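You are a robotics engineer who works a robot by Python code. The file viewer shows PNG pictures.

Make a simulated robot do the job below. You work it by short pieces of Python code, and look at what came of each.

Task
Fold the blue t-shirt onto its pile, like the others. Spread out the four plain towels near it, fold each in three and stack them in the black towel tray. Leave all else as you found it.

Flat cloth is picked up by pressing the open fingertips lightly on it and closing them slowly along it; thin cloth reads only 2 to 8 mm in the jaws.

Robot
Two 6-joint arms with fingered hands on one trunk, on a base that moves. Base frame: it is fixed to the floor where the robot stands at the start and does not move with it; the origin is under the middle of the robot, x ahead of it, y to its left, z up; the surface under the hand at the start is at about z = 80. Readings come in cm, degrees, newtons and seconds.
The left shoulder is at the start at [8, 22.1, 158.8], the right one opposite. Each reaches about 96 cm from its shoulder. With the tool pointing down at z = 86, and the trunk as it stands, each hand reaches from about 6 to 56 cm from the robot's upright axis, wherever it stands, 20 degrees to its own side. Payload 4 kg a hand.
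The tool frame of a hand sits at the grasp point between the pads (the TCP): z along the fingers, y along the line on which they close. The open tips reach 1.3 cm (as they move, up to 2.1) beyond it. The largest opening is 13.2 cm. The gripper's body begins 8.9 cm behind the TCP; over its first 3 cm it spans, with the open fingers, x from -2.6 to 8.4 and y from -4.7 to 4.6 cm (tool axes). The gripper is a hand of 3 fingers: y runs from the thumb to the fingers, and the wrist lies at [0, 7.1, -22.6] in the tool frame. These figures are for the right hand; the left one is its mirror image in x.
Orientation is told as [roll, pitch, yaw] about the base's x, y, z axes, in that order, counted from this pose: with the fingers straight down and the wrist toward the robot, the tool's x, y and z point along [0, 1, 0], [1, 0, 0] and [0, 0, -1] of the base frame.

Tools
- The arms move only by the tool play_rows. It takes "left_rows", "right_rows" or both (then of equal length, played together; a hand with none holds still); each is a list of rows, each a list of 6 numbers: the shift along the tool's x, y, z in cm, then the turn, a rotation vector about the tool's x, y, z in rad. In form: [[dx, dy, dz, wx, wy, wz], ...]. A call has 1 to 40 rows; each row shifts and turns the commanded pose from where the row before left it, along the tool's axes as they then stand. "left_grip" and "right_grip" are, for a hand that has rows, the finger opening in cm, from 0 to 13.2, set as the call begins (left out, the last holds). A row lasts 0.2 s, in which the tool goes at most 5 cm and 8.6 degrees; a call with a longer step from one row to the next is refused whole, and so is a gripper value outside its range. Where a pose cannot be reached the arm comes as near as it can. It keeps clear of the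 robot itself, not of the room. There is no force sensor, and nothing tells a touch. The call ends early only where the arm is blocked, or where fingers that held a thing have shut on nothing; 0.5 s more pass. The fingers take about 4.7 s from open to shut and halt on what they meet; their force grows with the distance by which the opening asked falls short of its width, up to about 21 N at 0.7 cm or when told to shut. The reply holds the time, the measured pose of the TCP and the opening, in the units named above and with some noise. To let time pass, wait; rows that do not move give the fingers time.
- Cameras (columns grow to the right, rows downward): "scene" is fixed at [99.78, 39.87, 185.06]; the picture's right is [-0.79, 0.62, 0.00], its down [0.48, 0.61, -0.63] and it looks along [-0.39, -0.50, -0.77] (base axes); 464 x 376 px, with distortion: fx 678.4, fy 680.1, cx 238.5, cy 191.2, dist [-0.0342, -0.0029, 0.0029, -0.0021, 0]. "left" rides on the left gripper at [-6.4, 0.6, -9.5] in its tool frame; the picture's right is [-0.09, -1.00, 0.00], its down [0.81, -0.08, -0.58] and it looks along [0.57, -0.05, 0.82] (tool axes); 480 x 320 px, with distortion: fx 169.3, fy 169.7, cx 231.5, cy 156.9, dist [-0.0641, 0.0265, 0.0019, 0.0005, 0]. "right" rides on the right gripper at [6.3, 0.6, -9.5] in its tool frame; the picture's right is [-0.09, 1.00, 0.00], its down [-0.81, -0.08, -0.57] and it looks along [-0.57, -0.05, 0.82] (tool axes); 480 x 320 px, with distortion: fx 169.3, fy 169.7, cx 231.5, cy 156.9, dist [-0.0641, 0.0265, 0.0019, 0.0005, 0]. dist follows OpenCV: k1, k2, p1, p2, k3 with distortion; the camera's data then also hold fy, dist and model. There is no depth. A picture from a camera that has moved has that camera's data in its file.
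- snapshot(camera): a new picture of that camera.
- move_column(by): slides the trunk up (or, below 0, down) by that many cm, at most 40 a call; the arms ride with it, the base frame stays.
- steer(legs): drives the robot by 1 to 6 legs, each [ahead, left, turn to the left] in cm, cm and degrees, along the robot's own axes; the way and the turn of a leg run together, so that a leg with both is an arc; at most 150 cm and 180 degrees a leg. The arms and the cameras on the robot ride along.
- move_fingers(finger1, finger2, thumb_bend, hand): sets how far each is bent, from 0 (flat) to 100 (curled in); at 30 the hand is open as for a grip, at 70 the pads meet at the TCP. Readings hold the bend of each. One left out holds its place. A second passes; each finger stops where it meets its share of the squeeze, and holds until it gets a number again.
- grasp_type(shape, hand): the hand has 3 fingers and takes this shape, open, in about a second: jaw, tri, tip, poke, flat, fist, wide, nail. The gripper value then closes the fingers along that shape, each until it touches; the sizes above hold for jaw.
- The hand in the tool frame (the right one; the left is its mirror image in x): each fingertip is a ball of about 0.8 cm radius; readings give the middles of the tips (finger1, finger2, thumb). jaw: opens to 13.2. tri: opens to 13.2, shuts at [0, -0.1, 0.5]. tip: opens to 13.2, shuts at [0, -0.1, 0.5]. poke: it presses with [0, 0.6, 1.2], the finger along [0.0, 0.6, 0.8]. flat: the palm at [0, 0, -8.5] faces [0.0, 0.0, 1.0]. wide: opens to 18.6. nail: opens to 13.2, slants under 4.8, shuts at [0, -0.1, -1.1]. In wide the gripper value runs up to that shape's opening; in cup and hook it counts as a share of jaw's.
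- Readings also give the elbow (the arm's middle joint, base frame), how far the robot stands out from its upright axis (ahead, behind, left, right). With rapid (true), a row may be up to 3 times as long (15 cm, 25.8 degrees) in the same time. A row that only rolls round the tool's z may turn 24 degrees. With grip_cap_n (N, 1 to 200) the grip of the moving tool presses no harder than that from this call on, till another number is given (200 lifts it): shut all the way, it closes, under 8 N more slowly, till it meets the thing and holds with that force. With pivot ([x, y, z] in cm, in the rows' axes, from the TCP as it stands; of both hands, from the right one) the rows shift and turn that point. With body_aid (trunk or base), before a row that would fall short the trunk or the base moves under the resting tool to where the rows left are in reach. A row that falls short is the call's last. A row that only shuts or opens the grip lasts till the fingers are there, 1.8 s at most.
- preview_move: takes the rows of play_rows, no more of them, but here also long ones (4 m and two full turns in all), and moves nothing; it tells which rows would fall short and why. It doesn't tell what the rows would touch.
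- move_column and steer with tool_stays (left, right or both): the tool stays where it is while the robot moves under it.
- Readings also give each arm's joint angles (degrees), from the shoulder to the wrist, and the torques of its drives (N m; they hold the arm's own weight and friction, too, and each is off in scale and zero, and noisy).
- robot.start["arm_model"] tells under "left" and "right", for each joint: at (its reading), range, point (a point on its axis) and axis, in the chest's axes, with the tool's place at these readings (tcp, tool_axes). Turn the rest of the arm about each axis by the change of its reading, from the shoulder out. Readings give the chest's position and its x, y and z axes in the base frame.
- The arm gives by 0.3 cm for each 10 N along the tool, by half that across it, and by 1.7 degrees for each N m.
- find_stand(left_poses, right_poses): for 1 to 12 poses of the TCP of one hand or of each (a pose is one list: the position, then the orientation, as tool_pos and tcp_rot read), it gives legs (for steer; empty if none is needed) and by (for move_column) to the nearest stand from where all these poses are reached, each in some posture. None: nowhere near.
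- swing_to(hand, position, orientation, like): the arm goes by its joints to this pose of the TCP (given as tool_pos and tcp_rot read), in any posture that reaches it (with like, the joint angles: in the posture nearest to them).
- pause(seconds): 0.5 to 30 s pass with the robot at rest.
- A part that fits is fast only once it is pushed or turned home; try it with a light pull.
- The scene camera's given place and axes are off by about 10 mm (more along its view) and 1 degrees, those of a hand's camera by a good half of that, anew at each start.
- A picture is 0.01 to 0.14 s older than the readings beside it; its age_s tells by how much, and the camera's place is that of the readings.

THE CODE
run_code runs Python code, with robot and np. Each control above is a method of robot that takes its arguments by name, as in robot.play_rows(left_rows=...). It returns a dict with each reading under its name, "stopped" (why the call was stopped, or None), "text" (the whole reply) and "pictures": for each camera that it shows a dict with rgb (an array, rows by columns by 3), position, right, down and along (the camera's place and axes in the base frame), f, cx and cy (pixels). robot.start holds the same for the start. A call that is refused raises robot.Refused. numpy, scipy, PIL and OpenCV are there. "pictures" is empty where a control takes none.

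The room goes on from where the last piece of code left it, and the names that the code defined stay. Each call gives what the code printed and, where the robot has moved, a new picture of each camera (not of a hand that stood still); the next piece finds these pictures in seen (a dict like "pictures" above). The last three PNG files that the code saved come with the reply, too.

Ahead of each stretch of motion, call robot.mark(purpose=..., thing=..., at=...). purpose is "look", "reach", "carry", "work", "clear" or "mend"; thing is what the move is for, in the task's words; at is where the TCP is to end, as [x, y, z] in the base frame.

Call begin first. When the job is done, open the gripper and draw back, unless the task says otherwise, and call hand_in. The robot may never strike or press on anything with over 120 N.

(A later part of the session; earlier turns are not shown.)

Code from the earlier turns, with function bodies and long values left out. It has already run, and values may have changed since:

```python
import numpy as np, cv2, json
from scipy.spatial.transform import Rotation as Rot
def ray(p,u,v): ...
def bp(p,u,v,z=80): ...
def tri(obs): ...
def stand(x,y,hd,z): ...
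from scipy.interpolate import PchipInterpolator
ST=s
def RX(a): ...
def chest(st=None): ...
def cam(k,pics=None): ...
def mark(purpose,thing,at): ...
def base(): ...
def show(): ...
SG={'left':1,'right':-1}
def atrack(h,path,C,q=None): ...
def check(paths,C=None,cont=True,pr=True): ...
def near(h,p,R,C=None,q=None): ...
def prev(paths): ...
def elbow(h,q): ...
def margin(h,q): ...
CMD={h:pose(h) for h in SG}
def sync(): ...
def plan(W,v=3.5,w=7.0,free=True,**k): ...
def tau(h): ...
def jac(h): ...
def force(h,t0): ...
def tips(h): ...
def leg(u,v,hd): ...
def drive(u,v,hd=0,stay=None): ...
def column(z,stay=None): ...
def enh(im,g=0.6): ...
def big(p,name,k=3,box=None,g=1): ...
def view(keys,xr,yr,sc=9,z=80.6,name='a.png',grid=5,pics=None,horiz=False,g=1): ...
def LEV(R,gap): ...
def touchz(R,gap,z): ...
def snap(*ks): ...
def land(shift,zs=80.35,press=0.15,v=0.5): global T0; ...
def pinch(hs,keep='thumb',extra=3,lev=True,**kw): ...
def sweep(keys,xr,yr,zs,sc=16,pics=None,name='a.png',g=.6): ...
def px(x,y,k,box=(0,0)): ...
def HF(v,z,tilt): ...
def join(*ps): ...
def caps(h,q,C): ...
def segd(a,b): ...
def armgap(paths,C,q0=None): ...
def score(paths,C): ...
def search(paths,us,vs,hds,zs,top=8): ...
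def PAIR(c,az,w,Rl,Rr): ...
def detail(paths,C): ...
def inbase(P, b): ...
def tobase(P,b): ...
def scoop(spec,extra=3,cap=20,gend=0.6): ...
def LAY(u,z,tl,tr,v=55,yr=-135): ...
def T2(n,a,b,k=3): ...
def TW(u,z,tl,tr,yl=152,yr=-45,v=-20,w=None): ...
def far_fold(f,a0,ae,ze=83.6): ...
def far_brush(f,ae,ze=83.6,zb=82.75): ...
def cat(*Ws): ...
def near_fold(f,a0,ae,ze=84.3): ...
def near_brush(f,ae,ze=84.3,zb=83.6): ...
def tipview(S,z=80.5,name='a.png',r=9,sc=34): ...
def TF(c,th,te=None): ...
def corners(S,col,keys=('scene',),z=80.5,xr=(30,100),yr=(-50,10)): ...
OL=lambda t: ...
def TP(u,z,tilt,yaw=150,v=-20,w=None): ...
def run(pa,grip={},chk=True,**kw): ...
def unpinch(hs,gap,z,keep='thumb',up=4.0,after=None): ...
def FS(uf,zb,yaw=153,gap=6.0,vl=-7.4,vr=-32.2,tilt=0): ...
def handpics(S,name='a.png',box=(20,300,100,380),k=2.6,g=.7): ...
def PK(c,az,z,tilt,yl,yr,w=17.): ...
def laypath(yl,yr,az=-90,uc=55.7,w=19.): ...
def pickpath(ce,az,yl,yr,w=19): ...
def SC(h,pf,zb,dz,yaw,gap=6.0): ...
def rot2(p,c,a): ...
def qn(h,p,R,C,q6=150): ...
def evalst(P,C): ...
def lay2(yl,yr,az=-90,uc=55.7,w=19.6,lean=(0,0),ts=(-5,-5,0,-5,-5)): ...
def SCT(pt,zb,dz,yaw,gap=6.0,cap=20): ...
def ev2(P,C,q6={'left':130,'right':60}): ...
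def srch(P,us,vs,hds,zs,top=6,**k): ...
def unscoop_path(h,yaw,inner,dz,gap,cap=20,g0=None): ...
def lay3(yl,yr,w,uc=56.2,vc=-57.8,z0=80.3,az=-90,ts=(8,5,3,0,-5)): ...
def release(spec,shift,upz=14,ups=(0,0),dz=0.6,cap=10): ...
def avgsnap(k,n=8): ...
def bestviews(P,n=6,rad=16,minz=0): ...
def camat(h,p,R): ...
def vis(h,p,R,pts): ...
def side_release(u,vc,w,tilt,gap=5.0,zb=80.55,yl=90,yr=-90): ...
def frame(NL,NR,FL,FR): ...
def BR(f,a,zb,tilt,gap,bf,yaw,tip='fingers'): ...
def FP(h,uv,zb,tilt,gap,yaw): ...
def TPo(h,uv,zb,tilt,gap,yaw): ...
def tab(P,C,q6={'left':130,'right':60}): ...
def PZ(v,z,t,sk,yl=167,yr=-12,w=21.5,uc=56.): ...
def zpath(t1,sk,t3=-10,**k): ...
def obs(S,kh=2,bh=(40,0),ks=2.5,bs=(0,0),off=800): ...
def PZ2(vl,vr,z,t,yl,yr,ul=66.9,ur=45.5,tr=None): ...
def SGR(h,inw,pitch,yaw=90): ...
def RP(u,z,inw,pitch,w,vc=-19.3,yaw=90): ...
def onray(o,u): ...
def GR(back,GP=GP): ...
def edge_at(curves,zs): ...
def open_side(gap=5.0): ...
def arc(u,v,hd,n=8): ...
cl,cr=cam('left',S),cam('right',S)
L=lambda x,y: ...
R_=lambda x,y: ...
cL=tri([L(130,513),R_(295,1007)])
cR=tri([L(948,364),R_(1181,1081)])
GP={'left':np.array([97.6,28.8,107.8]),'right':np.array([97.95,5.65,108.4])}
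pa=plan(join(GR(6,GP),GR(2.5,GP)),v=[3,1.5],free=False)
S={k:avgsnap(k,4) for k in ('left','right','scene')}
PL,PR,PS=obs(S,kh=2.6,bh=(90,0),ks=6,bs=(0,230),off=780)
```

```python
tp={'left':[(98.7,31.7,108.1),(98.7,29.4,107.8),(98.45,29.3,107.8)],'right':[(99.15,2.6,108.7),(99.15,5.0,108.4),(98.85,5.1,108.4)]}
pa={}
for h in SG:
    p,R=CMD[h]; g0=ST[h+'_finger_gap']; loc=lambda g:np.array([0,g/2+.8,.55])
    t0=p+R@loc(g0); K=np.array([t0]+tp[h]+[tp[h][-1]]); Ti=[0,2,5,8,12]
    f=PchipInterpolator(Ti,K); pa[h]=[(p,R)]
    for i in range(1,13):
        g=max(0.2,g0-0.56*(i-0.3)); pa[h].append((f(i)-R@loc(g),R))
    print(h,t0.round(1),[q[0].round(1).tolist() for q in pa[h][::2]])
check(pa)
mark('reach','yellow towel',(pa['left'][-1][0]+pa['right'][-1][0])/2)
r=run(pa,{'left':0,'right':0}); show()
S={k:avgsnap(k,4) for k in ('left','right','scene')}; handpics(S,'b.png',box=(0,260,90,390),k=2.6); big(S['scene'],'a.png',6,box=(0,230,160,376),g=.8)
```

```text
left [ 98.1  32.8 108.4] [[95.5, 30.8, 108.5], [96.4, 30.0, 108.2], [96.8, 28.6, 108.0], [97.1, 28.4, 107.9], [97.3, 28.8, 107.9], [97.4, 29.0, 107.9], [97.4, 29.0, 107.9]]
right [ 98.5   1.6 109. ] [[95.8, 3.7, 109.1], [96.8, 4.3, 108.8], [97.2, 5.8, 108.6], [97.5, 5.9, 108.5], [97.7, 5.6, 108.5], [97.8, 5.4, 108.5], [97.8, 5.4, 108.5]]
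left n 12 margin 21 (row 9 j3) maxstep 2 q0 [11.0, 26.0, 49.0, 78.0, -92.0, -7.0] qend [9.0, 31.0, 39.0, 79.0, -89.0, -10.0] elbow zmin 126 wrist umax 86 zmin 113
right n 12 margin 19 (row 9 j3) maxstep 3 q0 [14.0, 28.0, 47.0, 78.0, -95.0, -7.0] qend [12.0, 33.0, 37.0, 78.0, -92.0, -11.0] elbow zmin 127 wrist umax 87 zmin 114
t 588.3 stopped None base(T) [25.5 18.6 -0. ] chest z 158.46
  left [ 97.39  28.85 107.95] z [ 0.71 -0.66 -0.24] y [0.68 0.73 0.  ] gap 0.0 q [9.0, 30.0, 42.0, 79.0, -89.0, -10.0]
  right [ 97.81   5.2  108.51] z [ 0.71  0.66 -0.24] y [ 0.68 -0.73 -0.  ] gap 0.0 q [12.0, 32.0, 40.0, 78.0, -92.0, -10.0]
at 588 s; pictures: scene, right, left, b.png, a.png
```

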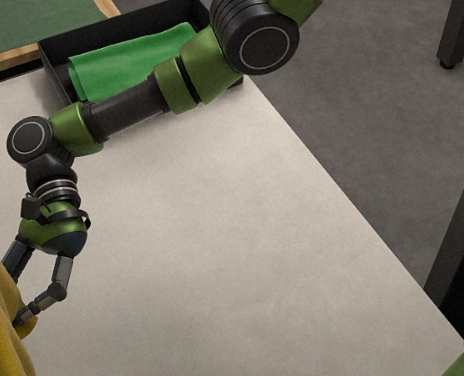

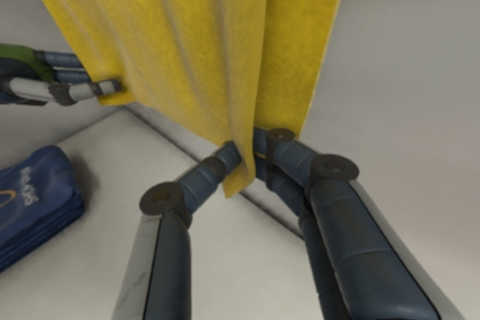

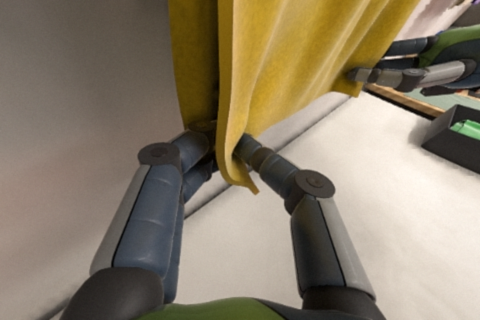

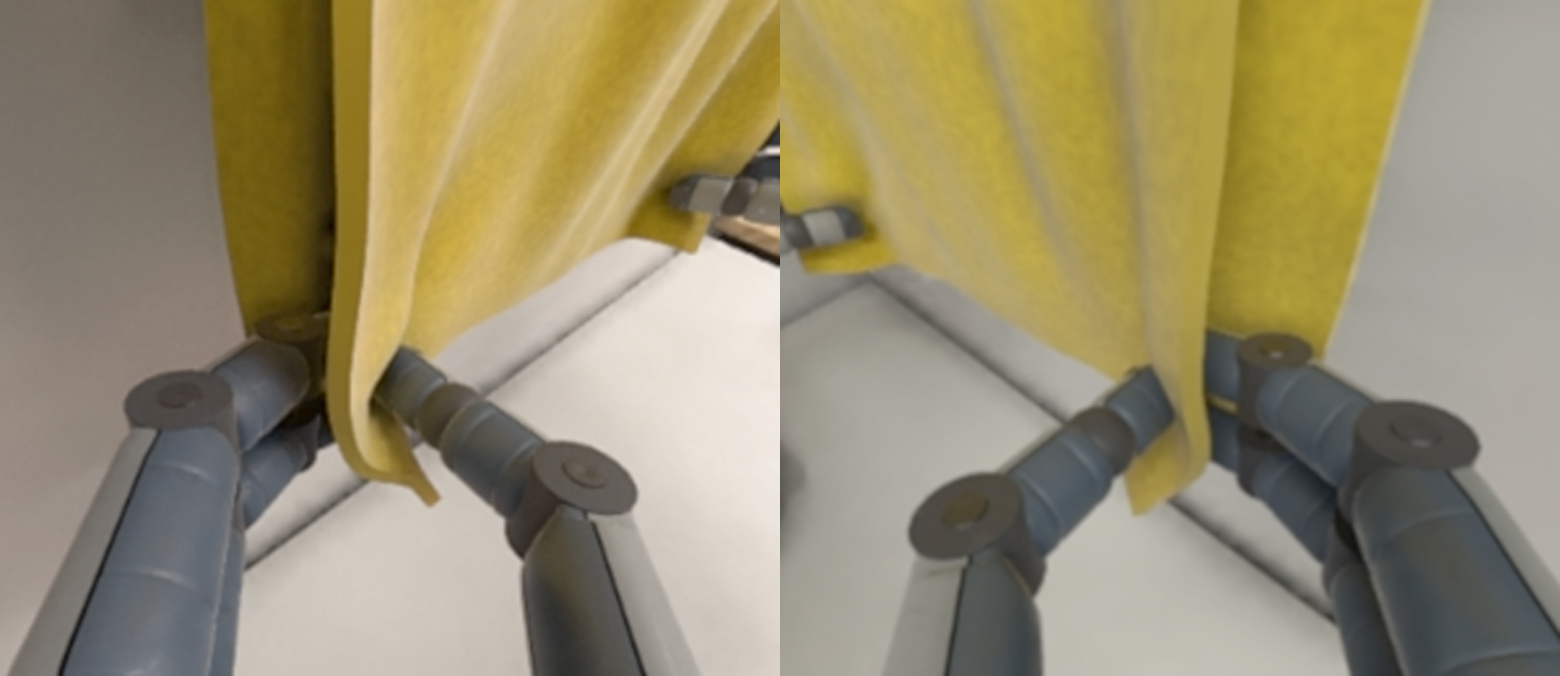

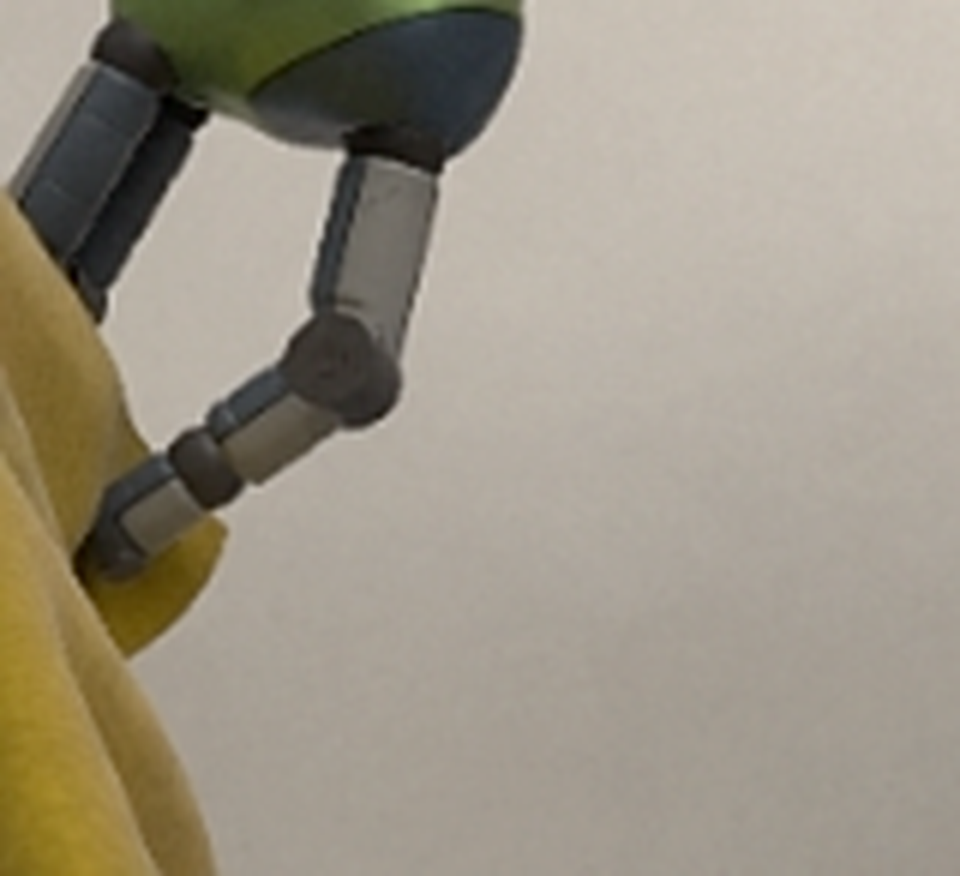

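```python
vc=17.05
W=join(RP(84,110.3,36,26,23.5,vc),RP(74,108,28,38,23.5,vc),RP(66,103,20,50,23.5,vc),RP(57,96,13,62,23.6,vc))
pa=plan(W,v=2.8,free=False); check(pa); print(armgap(pa,chest()))
mark('work','yellow towel',(57,vc,96))
r=run(pa); show()
S={k:avgsnap(k,3) for k in ('left','right','scene')}; handpics(S,'b.png',box=(0,260,60,420),k=2.2); big(S['scene'],'a.png',3,box=(0,130,464,376),g=.8)
```

```text
left n 19 margin 7 (row 11 j2) maxstep 12 q0 [9.0, 31.0, 40.0, 79.0, -89.0, -10.0] qend [-9.0, -34.0, 115.0, 47.0, -65.0, 61.0] elbow zmin 121 wrist umax 86 zmin 113
right n 19 margin 3 (row 13 j2) maxstep 12 q0 [12.0, 33.0, 37.0, 78.0, -92.0, -11.0] qend [2.0, -34.0, 115.0, 48.0, -73.0, 53.0] elbow zmin 121 wrist umax 87 zmin 114
10.406104048042671
t 592.7 stopped None base(T) [25.5 18.6 -0. ] chest z 158.46
  left [56.81 28.7  96.06] z [ 0.46 -0.11 -0.88] y [ 0.22  0.97 -0.  ] gap 0.0 q [-10.0, -34.0, 115.0, 47.0, -64.0, 61.0]
  right [56.74  5.16 96.05] z [ 0.46  0.11 -0.88] y [ 0.22 -0.97  0.  ] gap 0.0 q [2.0, -35.0, 115.0, 48.0, -73.0, 53.0]
at 593 s; pictures: scene, right, left, b.png, a.png
```

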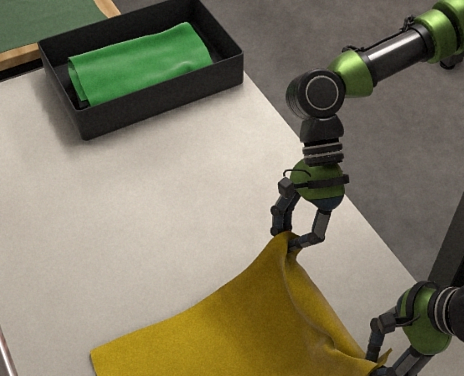

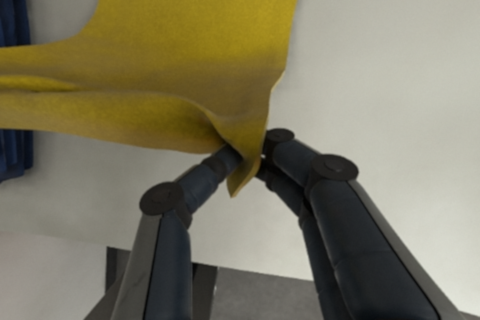

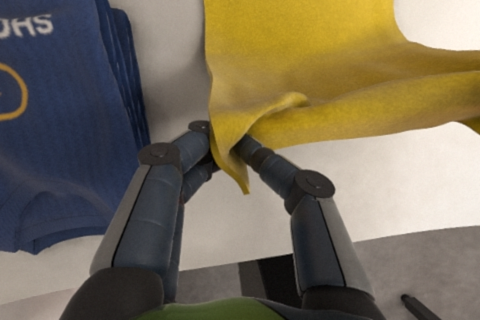

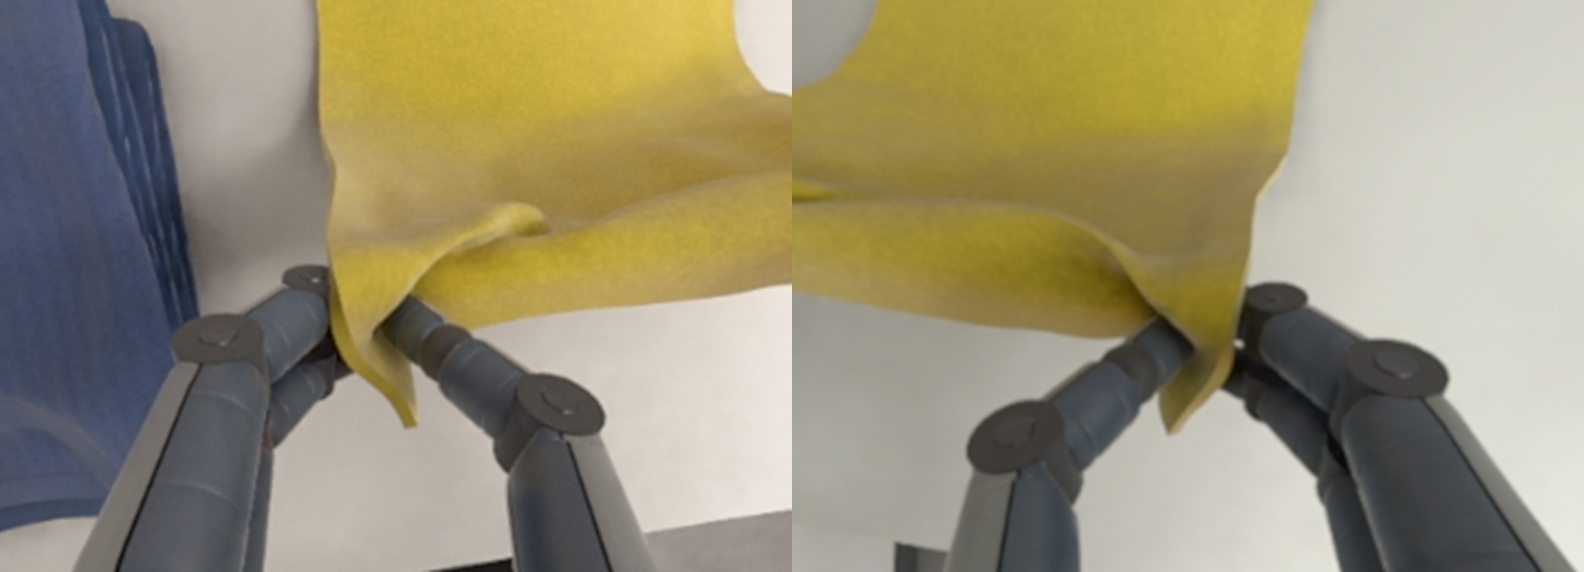

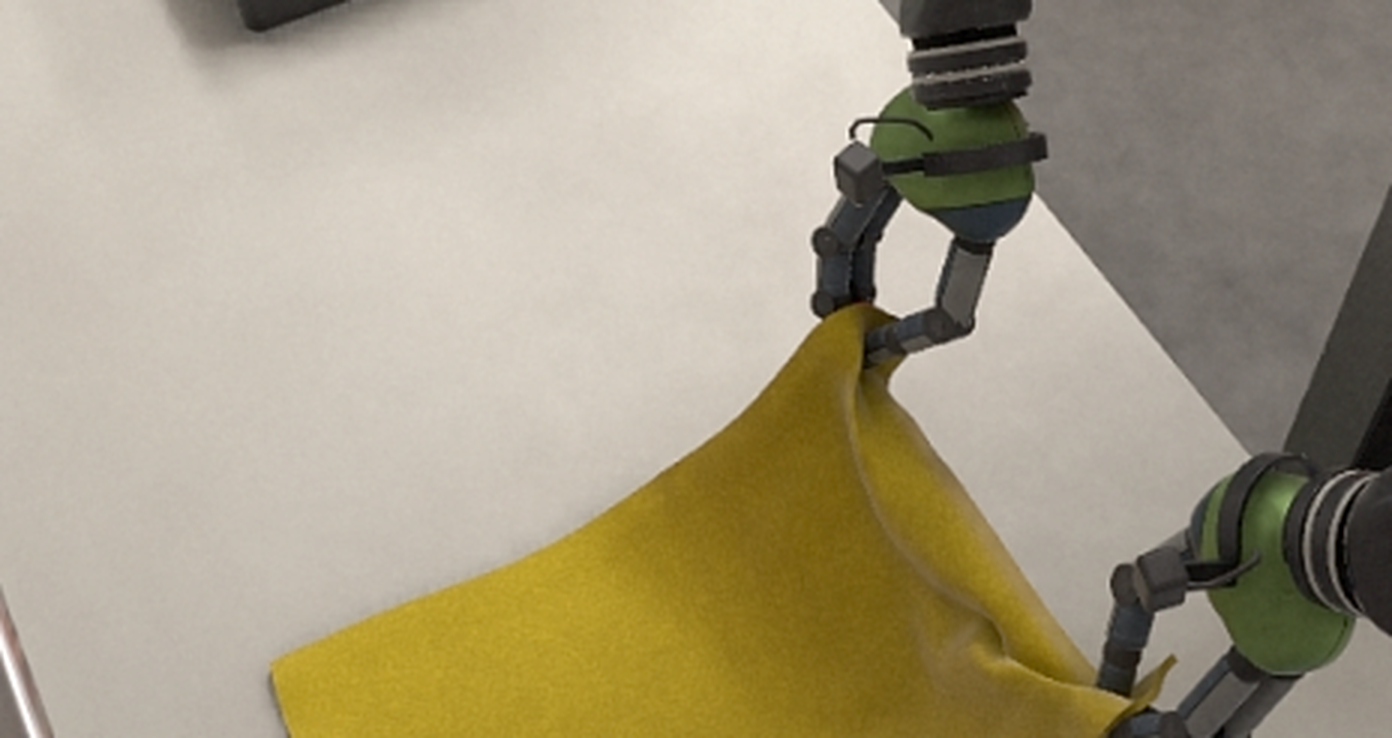

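```python
PL,PR,PS=obs(S,kh=2.2,bh=(60,0),ks=3,bs=(0,130),off=792)
print('far right corner',bp(*PS(271,662),z=80.5).round(1), 'edge',[bp(*PS(*q),z=80.5).round(1).tolist() for q in [(400,605),(530,555)]])
print('left edge',[bp(*PL(*q),z=80.5).round(1).tolist() for q in [(316,0),(318,60),(322,130)]], [bp(*PR(*q),z=80.5).round(1).tolist() for q in [(878,0),(868,35)]])
# hem: sample by v
def curve_at_v(cs,vs):
    out=[]
    for v in vs:
        Ls=[]
        for fn,pts in cs:
            pts=np.array(pts,float); t=np.linspace(0,1,150); P=np.array([np.interp(t,np.linspace(0,1,len(pts)),pts[:,k]) for k in (0,1)]).T
            Q=[]
            for q in P:
                c,a,b=fn(*q); d=ray(c,a,b); s=(v-c['position'][1])/d[1]; Q.append(c['position']+s*d if s>0 else np.full(3,np.nan))
            Ls.append(np.array(Q))
        D=np.linalg.norm(Ls[0][:,None]-Ls[1][None],axis=2); i,j=np.unravel_index(np.nanargmin(D),D.shape)
        out.append((((Ls[0][i]+Ls[1][j])/2).round(1).tolist(),round(float(D[i,j]),2)))
    return out
print(curve_at_v([(PL,[(470,330),(560,315),(680,302),(790,288)]),(PS,[(890,385),(940,455),(1000,545),(1060,635),(1092,675)])],[12,15,18,21]))
print(curve_at_v([(PR,[(793,292),(880,308),(980,326),(1080,338),(1130,335)]),(PS,[(890,385),(940,455),(1000,545),(1060,635),(1092,675)])],[9,12,15,18,21]))
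```

```text
far right corner [90.5 -0.4 80.5] edge [[82.9, -0.2, 80.5], [75.1, 0.4, 80.5]]
left edge [[78.2, 29.4, 80.5], [74.3, 29.8, 80.5], [69.7, 30.2, 80.5]] [[75.8, 29.9, 80.5], [73.5, 30.6, 80.5]]
[([55.6, 12.0, 92.7], 0.04), ([55.7, 15.0, 92.5], 0.03), ([55.7, 18.0, 92.6], 0.02), ([55.8, 21.0, 92.5], 0.05)]
[([56.2, 9.0, 94.0], 0.06), ([56.0, 12.0, 93.6], 0.04), ([56.0, 15.0, 93.3], 0.02), ([56.2, 18.0, 93.7], 0.05), ([56.2, 21.0, 93.6], 0.03)]
at 593 s; pictures: none, as the robot has not moved
```

```python
W=join(RP(49,89.5,8,70,24.1,16.4),RP(43.3,86.3,3,80,24.5,16.0),RP(42.3,84.6,0,84,24.6,16.0))
pa=plan(W,v=[2.6,2.2,1.2],free=False); check(pa); print(armgap(pa,chest()))
mark('work','yellow towel',(42.3,16,84.6))
r=run(pa); show()
S={k:avgsnap(k,3) for k in ('left','right','scene')}; handpics(S,'b.png',box=(0,260,60,420),k=2.2); big(S['scene'],'a.png',4,box=(110,190,464,376),g=.8)
```

```text
left n 11 margin 17 (row 0 j2) maxstep 7 q0 [-9.0, -34.0, 114.0, 47.0, -65.0, 61.0] qend [-36.0, -37.0, 99.0, 45.0, -42.0, 95.0] elbow zmin 125 wrist umax 48 zmin 107
right n 11 margin 7 (row 0 j2) maxstep 3 q0 [2.0, -34.0, 114.0, 48.0, -73.0, 53.0] qend [-2.0, -39.0, 100.0, 46.0, -63.0, 67.0] elbow zmin 125 wrist umax 48 zmin 107
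10.250958089165714
t 595.7 stopped None base(T) [25.5 18.6 -0. ] chest z 158.46
  left [42.23 27.96 84.74] z [ 0.11 -0.01 -0.99] y [ 0.    1.   -0.01] gap 0.0 q [-39.0, -38.0, 100.0, 45.0, -40.0, 97.0]
  right [42.    3.75 84.62] z [ 0.11  0.01 -0.99] y [-0.   -1.   -0.01] gap 0.0 q [-1.0, -40.0, 100.0, 47.0, -62.0, 66.0]
at 596 s; pictures: scene, right, left, b.png, a.png
```

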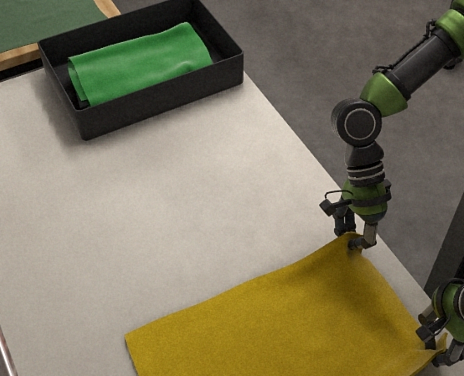

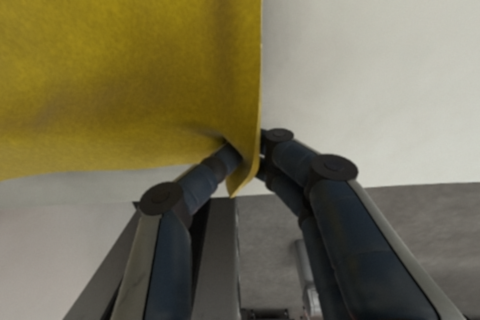

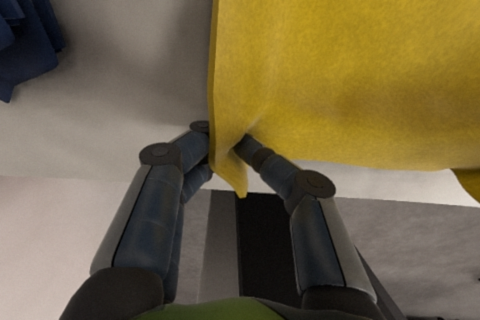

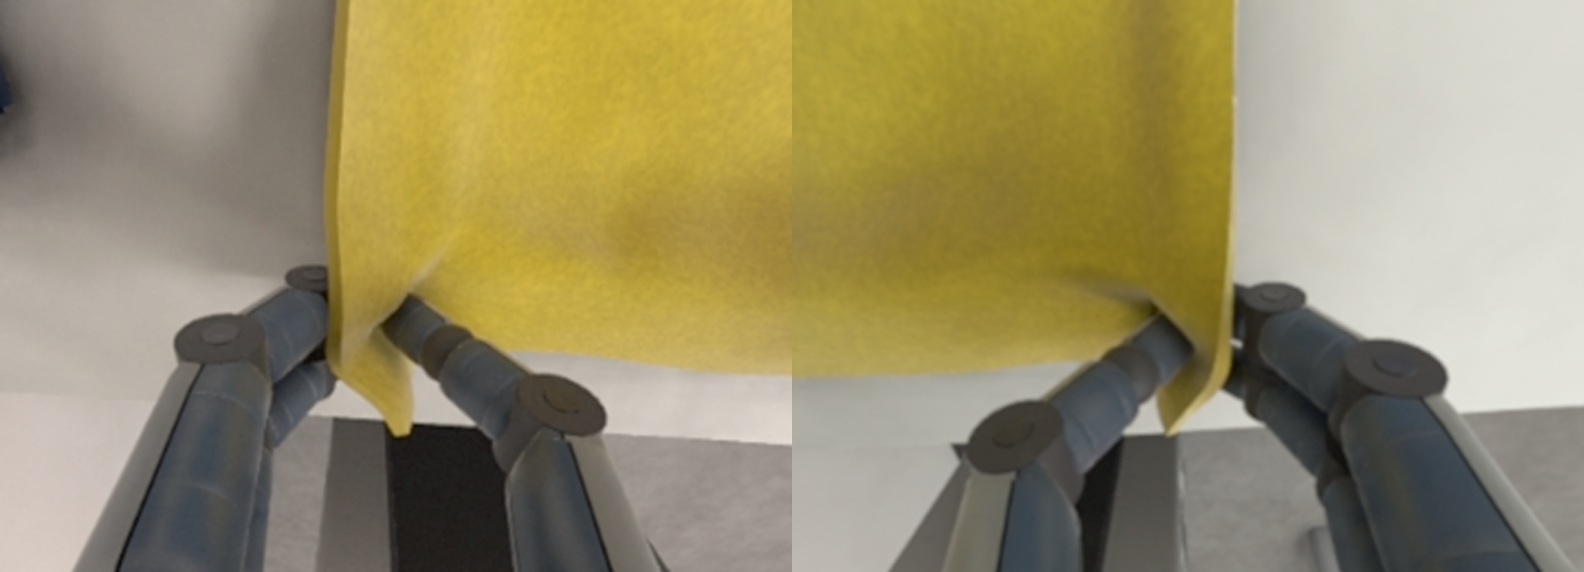

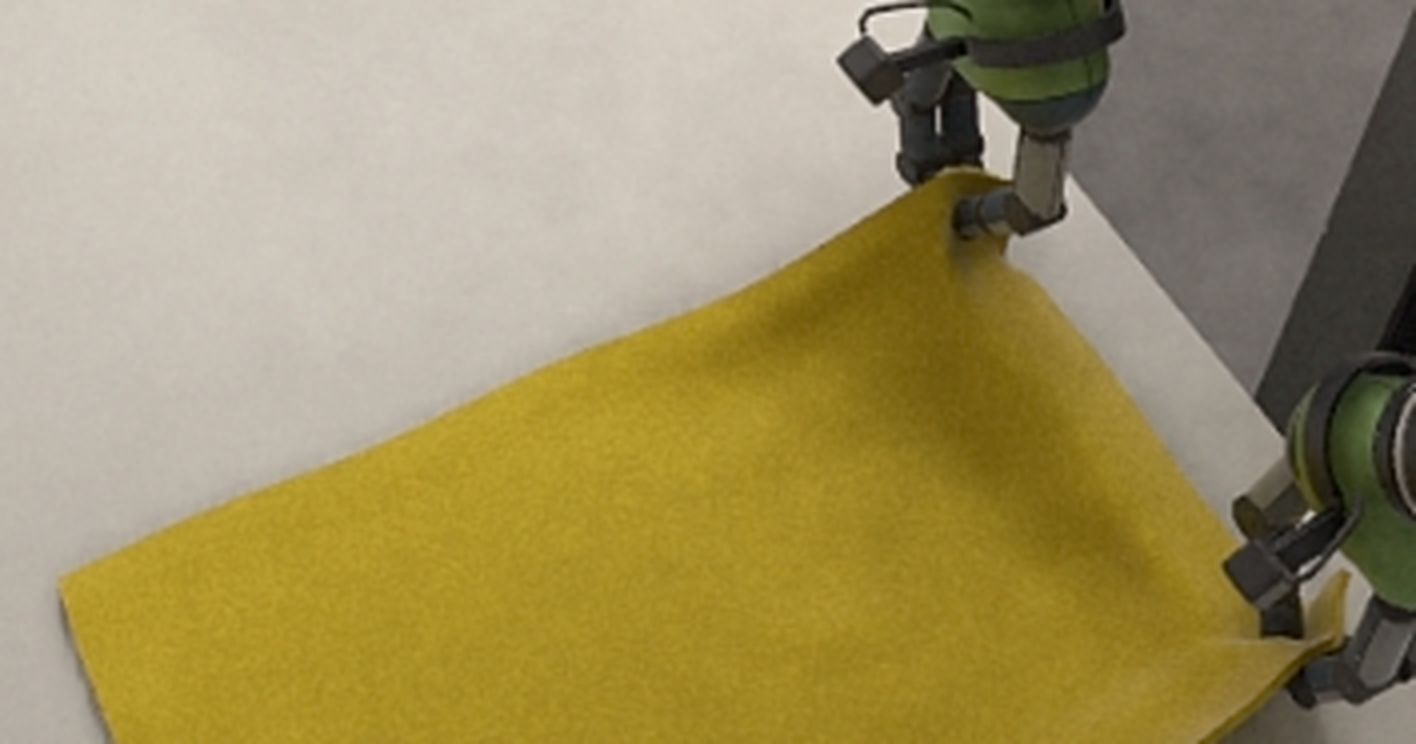

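```python
pa=plan(join(RP(42.0,82.5,0,86,24.3,15.95)),v=0.9,free=False); check(pa)
mark('work','yellow towel',(42,16,82.5))
r=run(pa)
pa=open_side(5.0); check(pa)
mark('clear','yellow towel',(42,16,82.5))
r=run(pa,{'left':5.0,'right':5.0}); show()
S={k:avgsnap(k,3) for k in ('left','right','scene')}; handpics(S,'b.png',box=(0,260,60,420),k=2.2); big(S['scene'],'a.png',4,box=(110,190,464,376),g=.8)
```

```text
left n 3 margin 29 (row 0 j2) maxstep 2 q0 [-36.0, -37.0, 99.0, 45.0, -42.0, 95.0] qend [-35.0, -35.0, 95.0, 48.0, -42.0, 92.0] elbow zmin 126 wrist umax 40 zmin 105
right n 3 margin 10 (row 0 j2) maxstep 2 q0 [-2.0, -39.0, 100.0, 46.0, -63.0, 67.0] qend [-2.0, -37.0, 95.0, 46.0, -62.0, 67.0] elbow zmin 126 wrist umax 40 zmin 105
left n 10 margin 29 (row 10 j2) maxstep 2 q0 [-35.0, -35.0, 95.0, 48.0, -42.0, 92.0] qend [-21.0, -36.0, 95.0, 49.0, -51.0, 80.0] elbow zmin 126 wrist umax 40 zmin 105
right n 10 margin -8 (row 10 j2) maxstep 2 q0 [-2.0, -37.0, 95.0, 46.0, -62.0, 67.0] qend [16.0, -37.0, 95.0, 41.0, -73.0, 55.0] elbow zmin 126 wrist umax 40 zmin 105
left n 10 margin 29 (row 10 j2) maxstep 2 q0 [-35.0, -35.0, 95.0, 48.0, -42.0, 92.0] qend [-21.0, -36.0, 95.0, 49.0, -51.0, 80.0] elbow zmin 126 wrist umax 40 zmin 105
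right n 10 margin -8 (row 10 j2) maxstep 2 q0 [-2.0, -37.0, 95.0, 46.0, -62.0, 67.0] qend [16.0, -37.0, 95.0, 41.0, -73.0, 55.0] elbow zmin 126 wrist umax 40 zmin 105
Traceback (most recent call last):
  File "code215", line 6, in <module>
    r=run(pa,{'left':5.0,'right':5.0}); show()
  File "code99", line 6, in run
    check(pa); raise RuntimeError('NOT RUN: '+t[:400])
               ^^^^^^^^^^^^^^^^^^^^^^^^^^^^^^^^^^^^^^^
RuntimeError: NOT RUN: every row is in reach
at 597 s; pictures: scene, right, left
```

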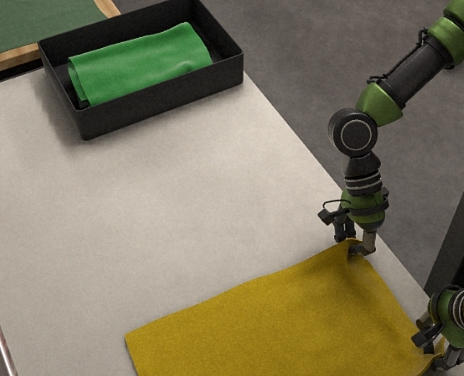

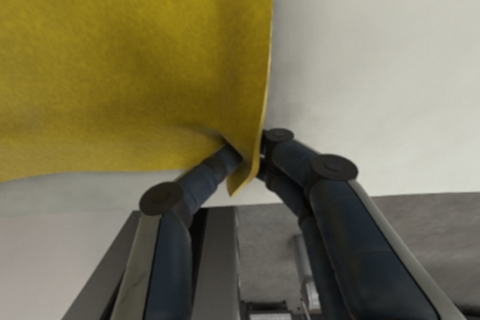

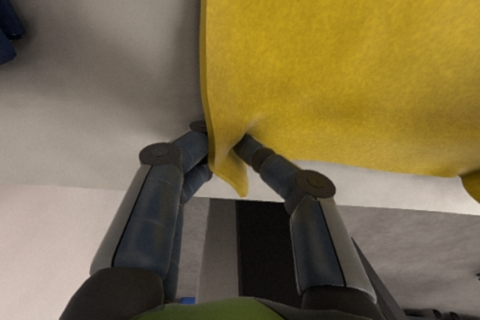

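```python
pa=open_side(5.0)
h='right'; p0,R0=CMD[h]; L_=[]
for p,R in pa[h]:
    d=np.linalg.norm(p-p0); a=-np.degrees(d/22.6)*0.9
    Rx=Rot.from_euler('x',a,degrees=True).as_matrix()
    L_.append((p+[0,0,0.3*d/2.5],Rx@R))
pa[h]=L_; print(L_[-1][1][:,2]); m=check(pa)
p,R=L_[-1]; print('thumb',(p+R@[0,-3.35,.45]).round(2),'fingers',(p+R@[0,3.3,.55]).round(2),'now',tips('right').round(2))
if m>2:
    r=run(pa,{'left':5.0,'right':5.0}); show()
    S={k:avgsnap(k,3) for k in ('left','right','scene')}; handpics(S,'b.png',box=(0,260,60,420),k=2.2); big(S['scene'],'a.png',4,box=(110,190,464,376),g=.8)
```

```text
[ 0.06975647 -0.09915102 -0.99262435]
left n 10 margin 29 (row 10 j2) maxstep 2 q0 [-35.0, -35.0, 95.0, 48.0, -42.0, 92.0] qend [-21.0, -36.0, 95.0, 49.0, -51.0, 80.0] elbow zmin 126 wrist umax 40 zmin 105
right n 10 margin 9 (row 10 j2) maxstep 1 q0 [-2.0, -37.0, 95.0, 46.0, -62.0, 67.0] qend [-1.0, -38.0, 97.0, 40.0, -62.0, 69.0] elbow zmin 126 wrist umax 40 zmin 105
thumb [42.03  4.59 82.02] fingers [42.04 -2.04 82.58] now [[41.45  2.66 82.12]
 [41.33  5.   81.76]
 [42.56  3.77 82.24]]
  [left off by [-0.  -0.1 -0.1] 90.1 deg]
  [right off by [-0.1 -0.1 -0.1] 90.1 deg]
t 600.0 stopped None base(T) [25.5 18.6 -0. ] chest z 158.46
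  left [41.98 30.46 82.42] z [ 0.07  0.07 -0.99] y [ 1.   -0.    0.07] gap 5.02 q [-23.0, -37.0, 95.0, 49.0, -49.0, 81.0]
  right [41.93  1.19 82.74] z [ 0.07 -0.16 -0.98] y [-1.   -0.01 -0.07] gap 5.04 q [1.0, -38.0, 97.0, 40.0, -63.0, 67.0]
at 600 s; pictures: scene, right, left, b.png, a.png
```

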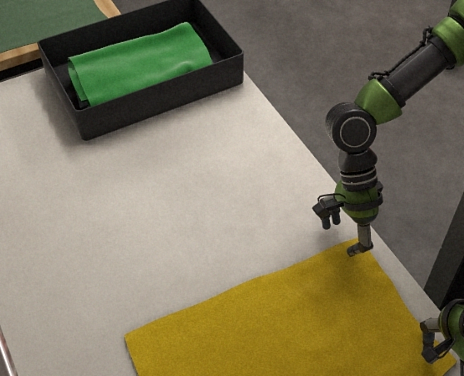

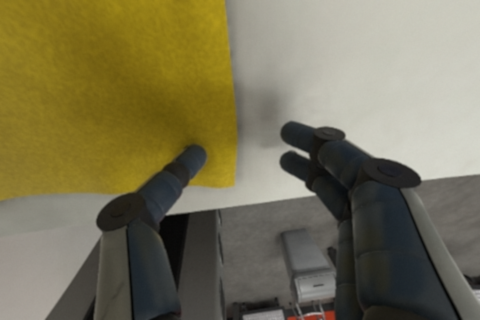

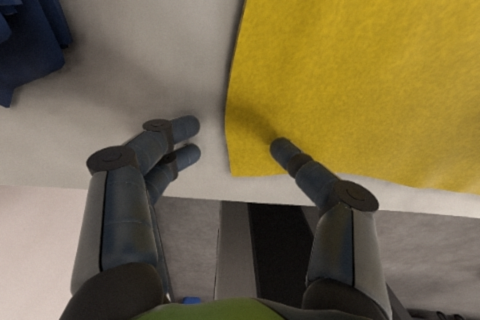

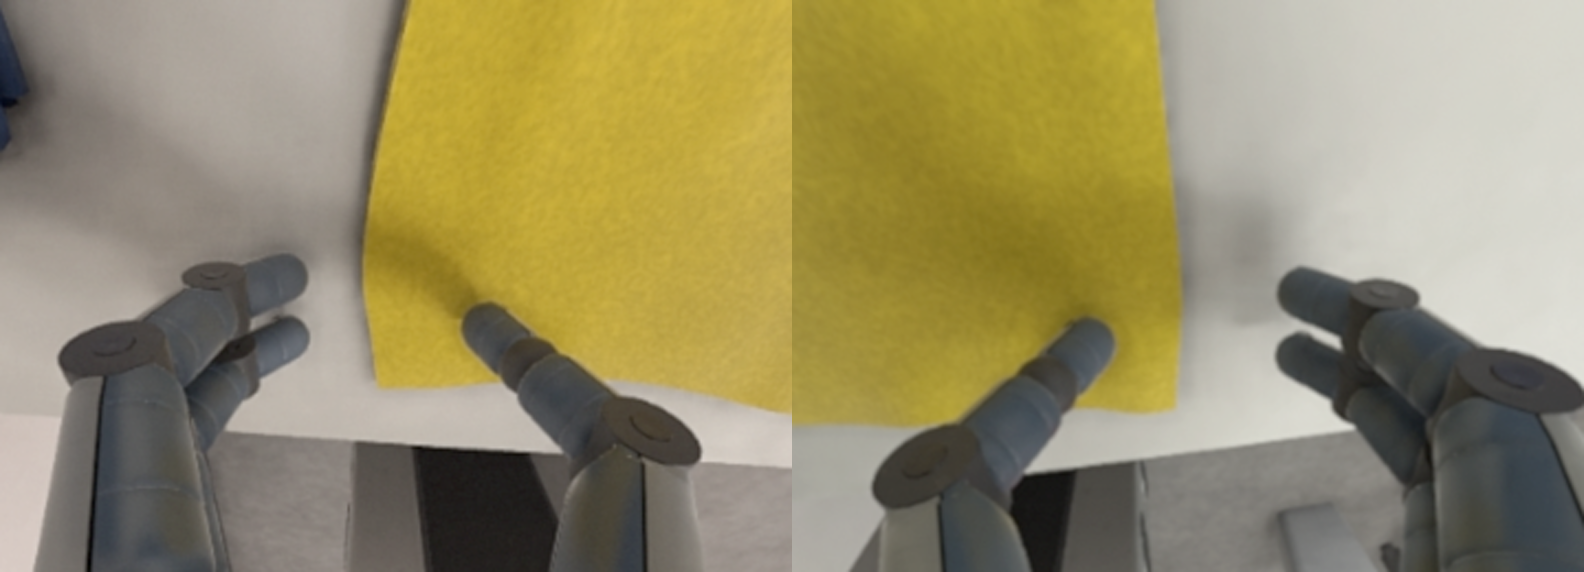

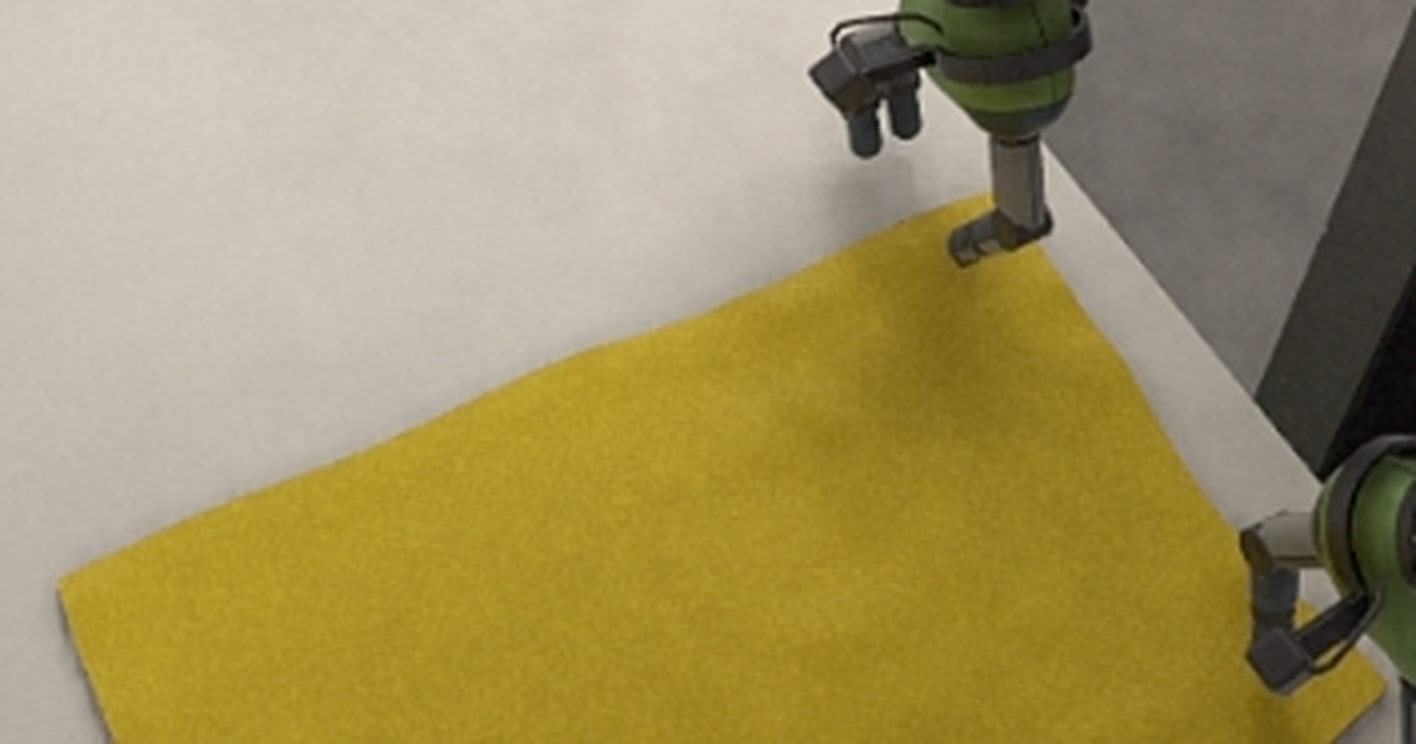

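```python
R0=np.array([[0,1,0],[1,0,0],[0,0,-1.]])
show()
import types
used={}
def names(c):
    s=set(c.co_names)
    for k in c.co_consts:
        if isinstance(k,types.CodeType): s|=names(k)
    return s
G=globals()
for n,fn_ in list(G.items()):
    if isinstance(fn_,types.FunctionType) and fn_.__name__!='<lambda>' and fn_.__globals__ is G:
        for x in names(fn_.__code__):
            if x in G and not isinstance(G[x],(types.FunctionType,types.ModuleType,type)): used.setdefault(x,[]).append(n)
for x,v in used.items(): print(x,type(G[x]).__name__,v[:8])
```

```text
t 600.0 stopped None base(T) [25.5 18.6 -0. ] chest z 158.46
  left [41.98 30.46 82.42] z [ 0.07  0.   -1.  ] y [0. 1. 0.] gap 5.02 q [-23.0, -37.0, 95.0, 49.0, -49.0, 81.0]
  right [41.93  1.19 82.74] z [ 0.07 -0.09 -0.99] y [-0.   -1.    0.09] gap 5.04 q [1.0, -38.0, 97.0, 40.0, -63.0, 67.0]
full dict ['ortho', 'atrack', 'curve_at_v']
R0 ndarray ['RPY', 'toRPY']
MD dict ['fk', 'ik', 'ikall', '_prep', 'aik', 'margin', 'check', 'elbow']
ST dict ['chest', 'pose', 'track', 'show', 'upd', 'jpath', 'base', 'check']
RT ndarray ['chest', 'pose', 'toB', 'toT']
IDX list ['qof', 'tau']
PICS list ['play', 'bestviews']
robot Robot ['play', 'preview', 'mark', 'prev', 'drive', 'column', 'snap', 'avgsnap']
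PIC dict ['resid']
F dict ['resid']
WHO dict ['resid']
TIP list ['resid']
CAL dict ['cam']
seen dict ['cam']
TH float ['base']
SG dict ['PAR', 'margin', 'sync', 'land', 'armgap', 'side_release', 'FP', 'TPo']
CMD dict ['sync', 'plan', 'run', 'pinch', 'land', 'scoop', 'unpinch', 'unscoop_path']
T0 dict ['pinch', 'land', 'scoop']
uN float ['HF']
uF float ['HF']
CAM dict ['caps']
_t ndarray ['segd']
wS float ['LAY']
Rr dict ['T2']
Ll dict ['T2']
wT float ['TW', 'TP']
S dict ['camat']
FM ndarray ['vis']
pit int ['GR']
inw int ['GR']
at 600 s; pictures: none, as the robot has not moved
```

```python
S={k:avgsnap(k,3) for k in ('left','right','scene')}
PL,PR,PS=obs(S,kh=2.2,bh=(60,0),ks=4,bs=(110,190),off=792)
print('FR',bp(*PS(58,580),z=80.5).round(1),'far hem',bp(*PS(112,742),z=80.5).round(1))
print('right edge',[bp(*PS(*q),z=80.5).round(1).tolist() for q in [(190,518),(350,457),(500,386),(580,352),(700,315),(900,222),(990,193)]])
print('near hem',[bp(*PS(*q),z=80.5).round(1).tolist() for q in [(1045,255),(1120,358),(1180,460),(1240,535),(1386,683)]])
print('NL',bp(*PL(379,389),z=80.5).round(1),'left edge',[bp(*PL(*q),z=80.5).round(1).tolist() for q in [(364,270),(385,120),(410,0)]],'NR',bp(*PR(1175,410),z=80.5).round(1),[bp(*PR(*q),z=80.5).round(1).tolist() for q in [(1183,280),(1155,0)]])
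cP=(69.7,15.0); azy=1.0
Pk=join(PK(cP,azy,86,0,173,-8,21.2),PK(cP,azy,81,0,173,-8,21.2),PK(cP,azy-2,89,7,173,-8,21.2))
print('here',ev2(Pk,chest())); tab(Pk,chest())
for st in [(24,5.5,6),(24,5.5,9),(24,2,10),(23,0,10),(22,-2,12)]: print(st,ev2(Pk,stand(*st,158.5)))
tab(Pk,stand(24,5.5,9,158.5))
```

```text
FR [84.4 -0.4 80.5] far hem [85.2  7.4 80.5]
right edge [[78.3, -0.4, 80.5], [71.0, 0.2, 80.5], [63.6, 0.2, 80.5], [59.6, 0.3, 80.5], [53.9, 1.2, 80.5], [43.1, 1.3, 80.5], [38.5, 1.9, 80.5]]
near hem [[38.2, 6.0, 80.5], [38.5, 12.1, 80.5], [39.2, 17.5, 80.5], [39.2, 21.7, 80.5], [38.0, 30.0, 80.5]]
NL [37.9 30.1 80.5] left edge [[43.1, 31.2, 80.5], [47.7, 30.9, 80.5], [50.5, 30.6, 80.5]] NR [37.5  1.8 80.5] [[43.2, 1.1, 80.5], [50.7, 1.2, 80.5]]
here (-45.7, -99.0)
[69.7 15.  86. ]   l [-26, -5, 80, -20, -39, 211] m-39  r [-9, 15, 55, 11, -109, 16] m6
[69.7 15.  81. ]   l [-26, -1, 67, -25, -30, 218] m-46  r [-9, 23, 33, 10, -95, 13] m15
[69.7 15.  89. ]   l [-27, -9, 88, -25, -36, 213] m-41  r [-10, 7, 73, 12, -111, 19] m4
(24, 5.5, 6) (-99, -99)
(24, 5.5, 9) (-4.3, 8.2)
(24, 2, 10) (-99, -99)
(23, 0, 10) (-99, -99)
(22, -2, 12) (-99, -99)
[69.7 15.  86. ]   l [-13, -3, 78, 2, -35, 176] m-4  r [-15, 17, 53, 20, -105, 30] m10
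[69.7 15.  81. ]   l [-13, 1, 65, 3, -26, 175] m-3  r [-15, 26, 28, 19, -90, 25] m10
[69.7 15.  89. ]   l [-13, -7, 86, 5, -32, 172] m-0  r [-17, 9, 71, 20, -107, 35] m8
at 600 s; pictures: none, as the robot has not moved
```

```python
for yl,yr in [(173,-8),(170,-10)]:
    Pk=join(PK(cP,azy,86,0,yl,yr,21.2),PK(cP,azy,81.1,0,yl,yr,21.2),PK(cP,azy-2,89,7,yl,yr,21.2))
    o=srch(Pk,(24,25),(0,1.5,3,4.5,6),(6,8,10,12),(158.5,156,154),top=8)
```

```text
[(8.1, 8.2, 25, 0, 6, 156), (7.9, 8.2, 24, 0, 8, 156), (7.8, 8.2, 25, 0, 12, 158.5), (7.7, 8.2, 25, 0, 8, 156), (7.5, 8.2, 24, 0, 10, 156), (7.4, 8.2, 25, 0, 10, 156), (7.1, 8.2, 24, 0, 12, 156), (7.0, 8.2, 25, 0, 12, 156)]
[(10.9, 8.3, 25, 1.5, 12, 158.5), (9.0, 8.3, 25, 0, 12, 158.5), (8.9, 8.3, 25, 0, 6, 156), (8.7, 8.3, 24, 0, 8, 156), (8.5, 8.3, 25, 0, 8, 156), (8.5, 8.3, 25, 1.5, 10, 158.5), (8.4, 8.3, 25, 3, 10, 158.5), (8.2, 8.3, 24, 0, 10, 156)]
at 600 s; pictures: none, as the robot has not moved
```

```python
handpics(S,'b.png',box=(150,320,120,360),k=3.3,g=.6)
print(cam('left',S)['position'],cam('right',S)['position'])
```

```text
[47.65698196 31.1913627  93.0259025 ] [47.8834951   2.08607184 92.58500983]
at 600 s; pictures: b.png
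```

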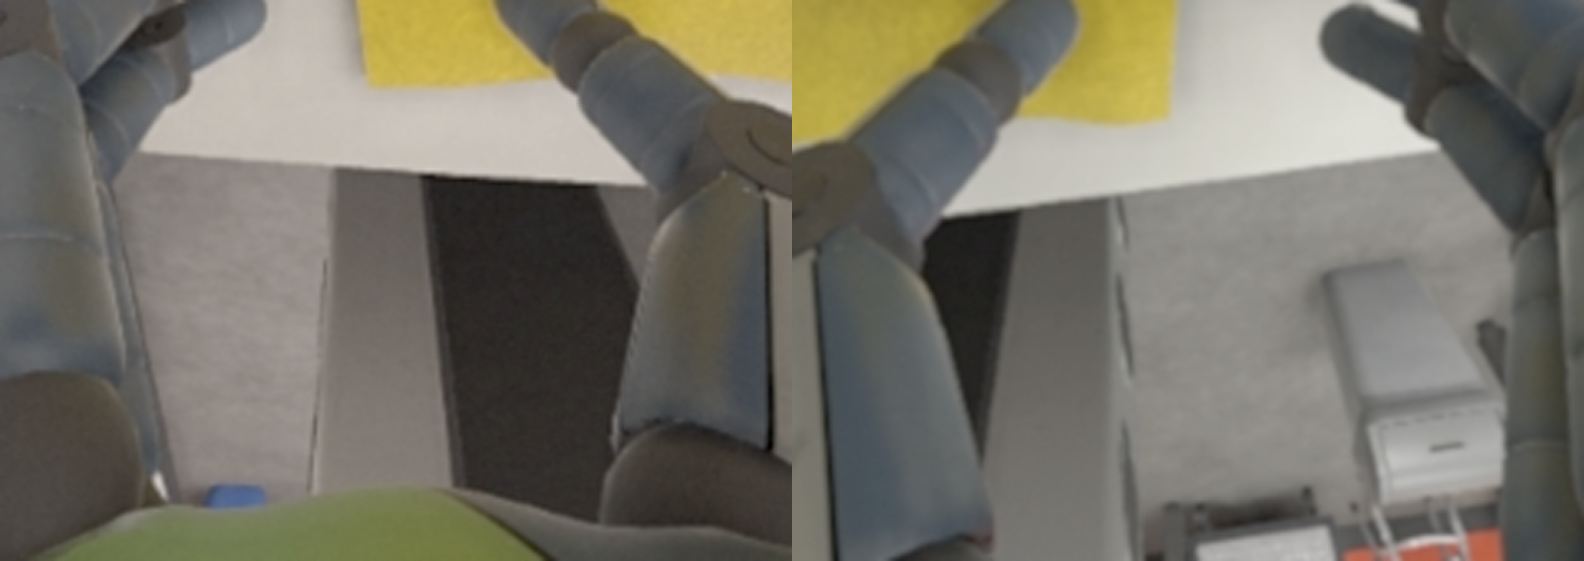

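```python
PL,PR,PS=obs(S,kh=3.3,bh=(120,150),off=792)
def hline(o):
    c,x,y=o; d=ray(c,x,y); return c['position'][:2],d[:2]/np.linalg.norm(d[:2])
def isect(o1,o2):
    (p,d),(q,e)=hline(o1),hline(o2); t=np.linalg.solve(np.c_[d,-e],q-p); return p+t[0]*d
print('black right edge',isect(PL(620,235),PR(1003,310))-base()[:2])
for nm,o in [('L outer',PL(322,330)),('L black',PL(443,330)),('R outer',PR(1113,330))]:
    p,d=hline(o); print(nm,[(p+d*(u+25.5-p[0])/d[0]-base()[:2]).round(1).tolist() for u in (-12,-8,-4,0,4)])
```

```text
black right edge [-6.12779596 -6.48530178]
L outer [[-12.0, 12.1], [-8.0, 12.2], [-4.0, 12.2], [0.0, 12.3], [4.0, 12.3]]
L black [[-12.0, 4.5], [-8.0, 5.4], [-4.0, 6.4], [0.0, 7.3], [4.0, 8.3]]
R outer [[-12.0, -11.9], [-8.0, -12.4], [-4.0, -13.0], [0.0, -13.5], [4.0, -14.0]]
at 600 s; pictures: none, as the robot has not moved
```

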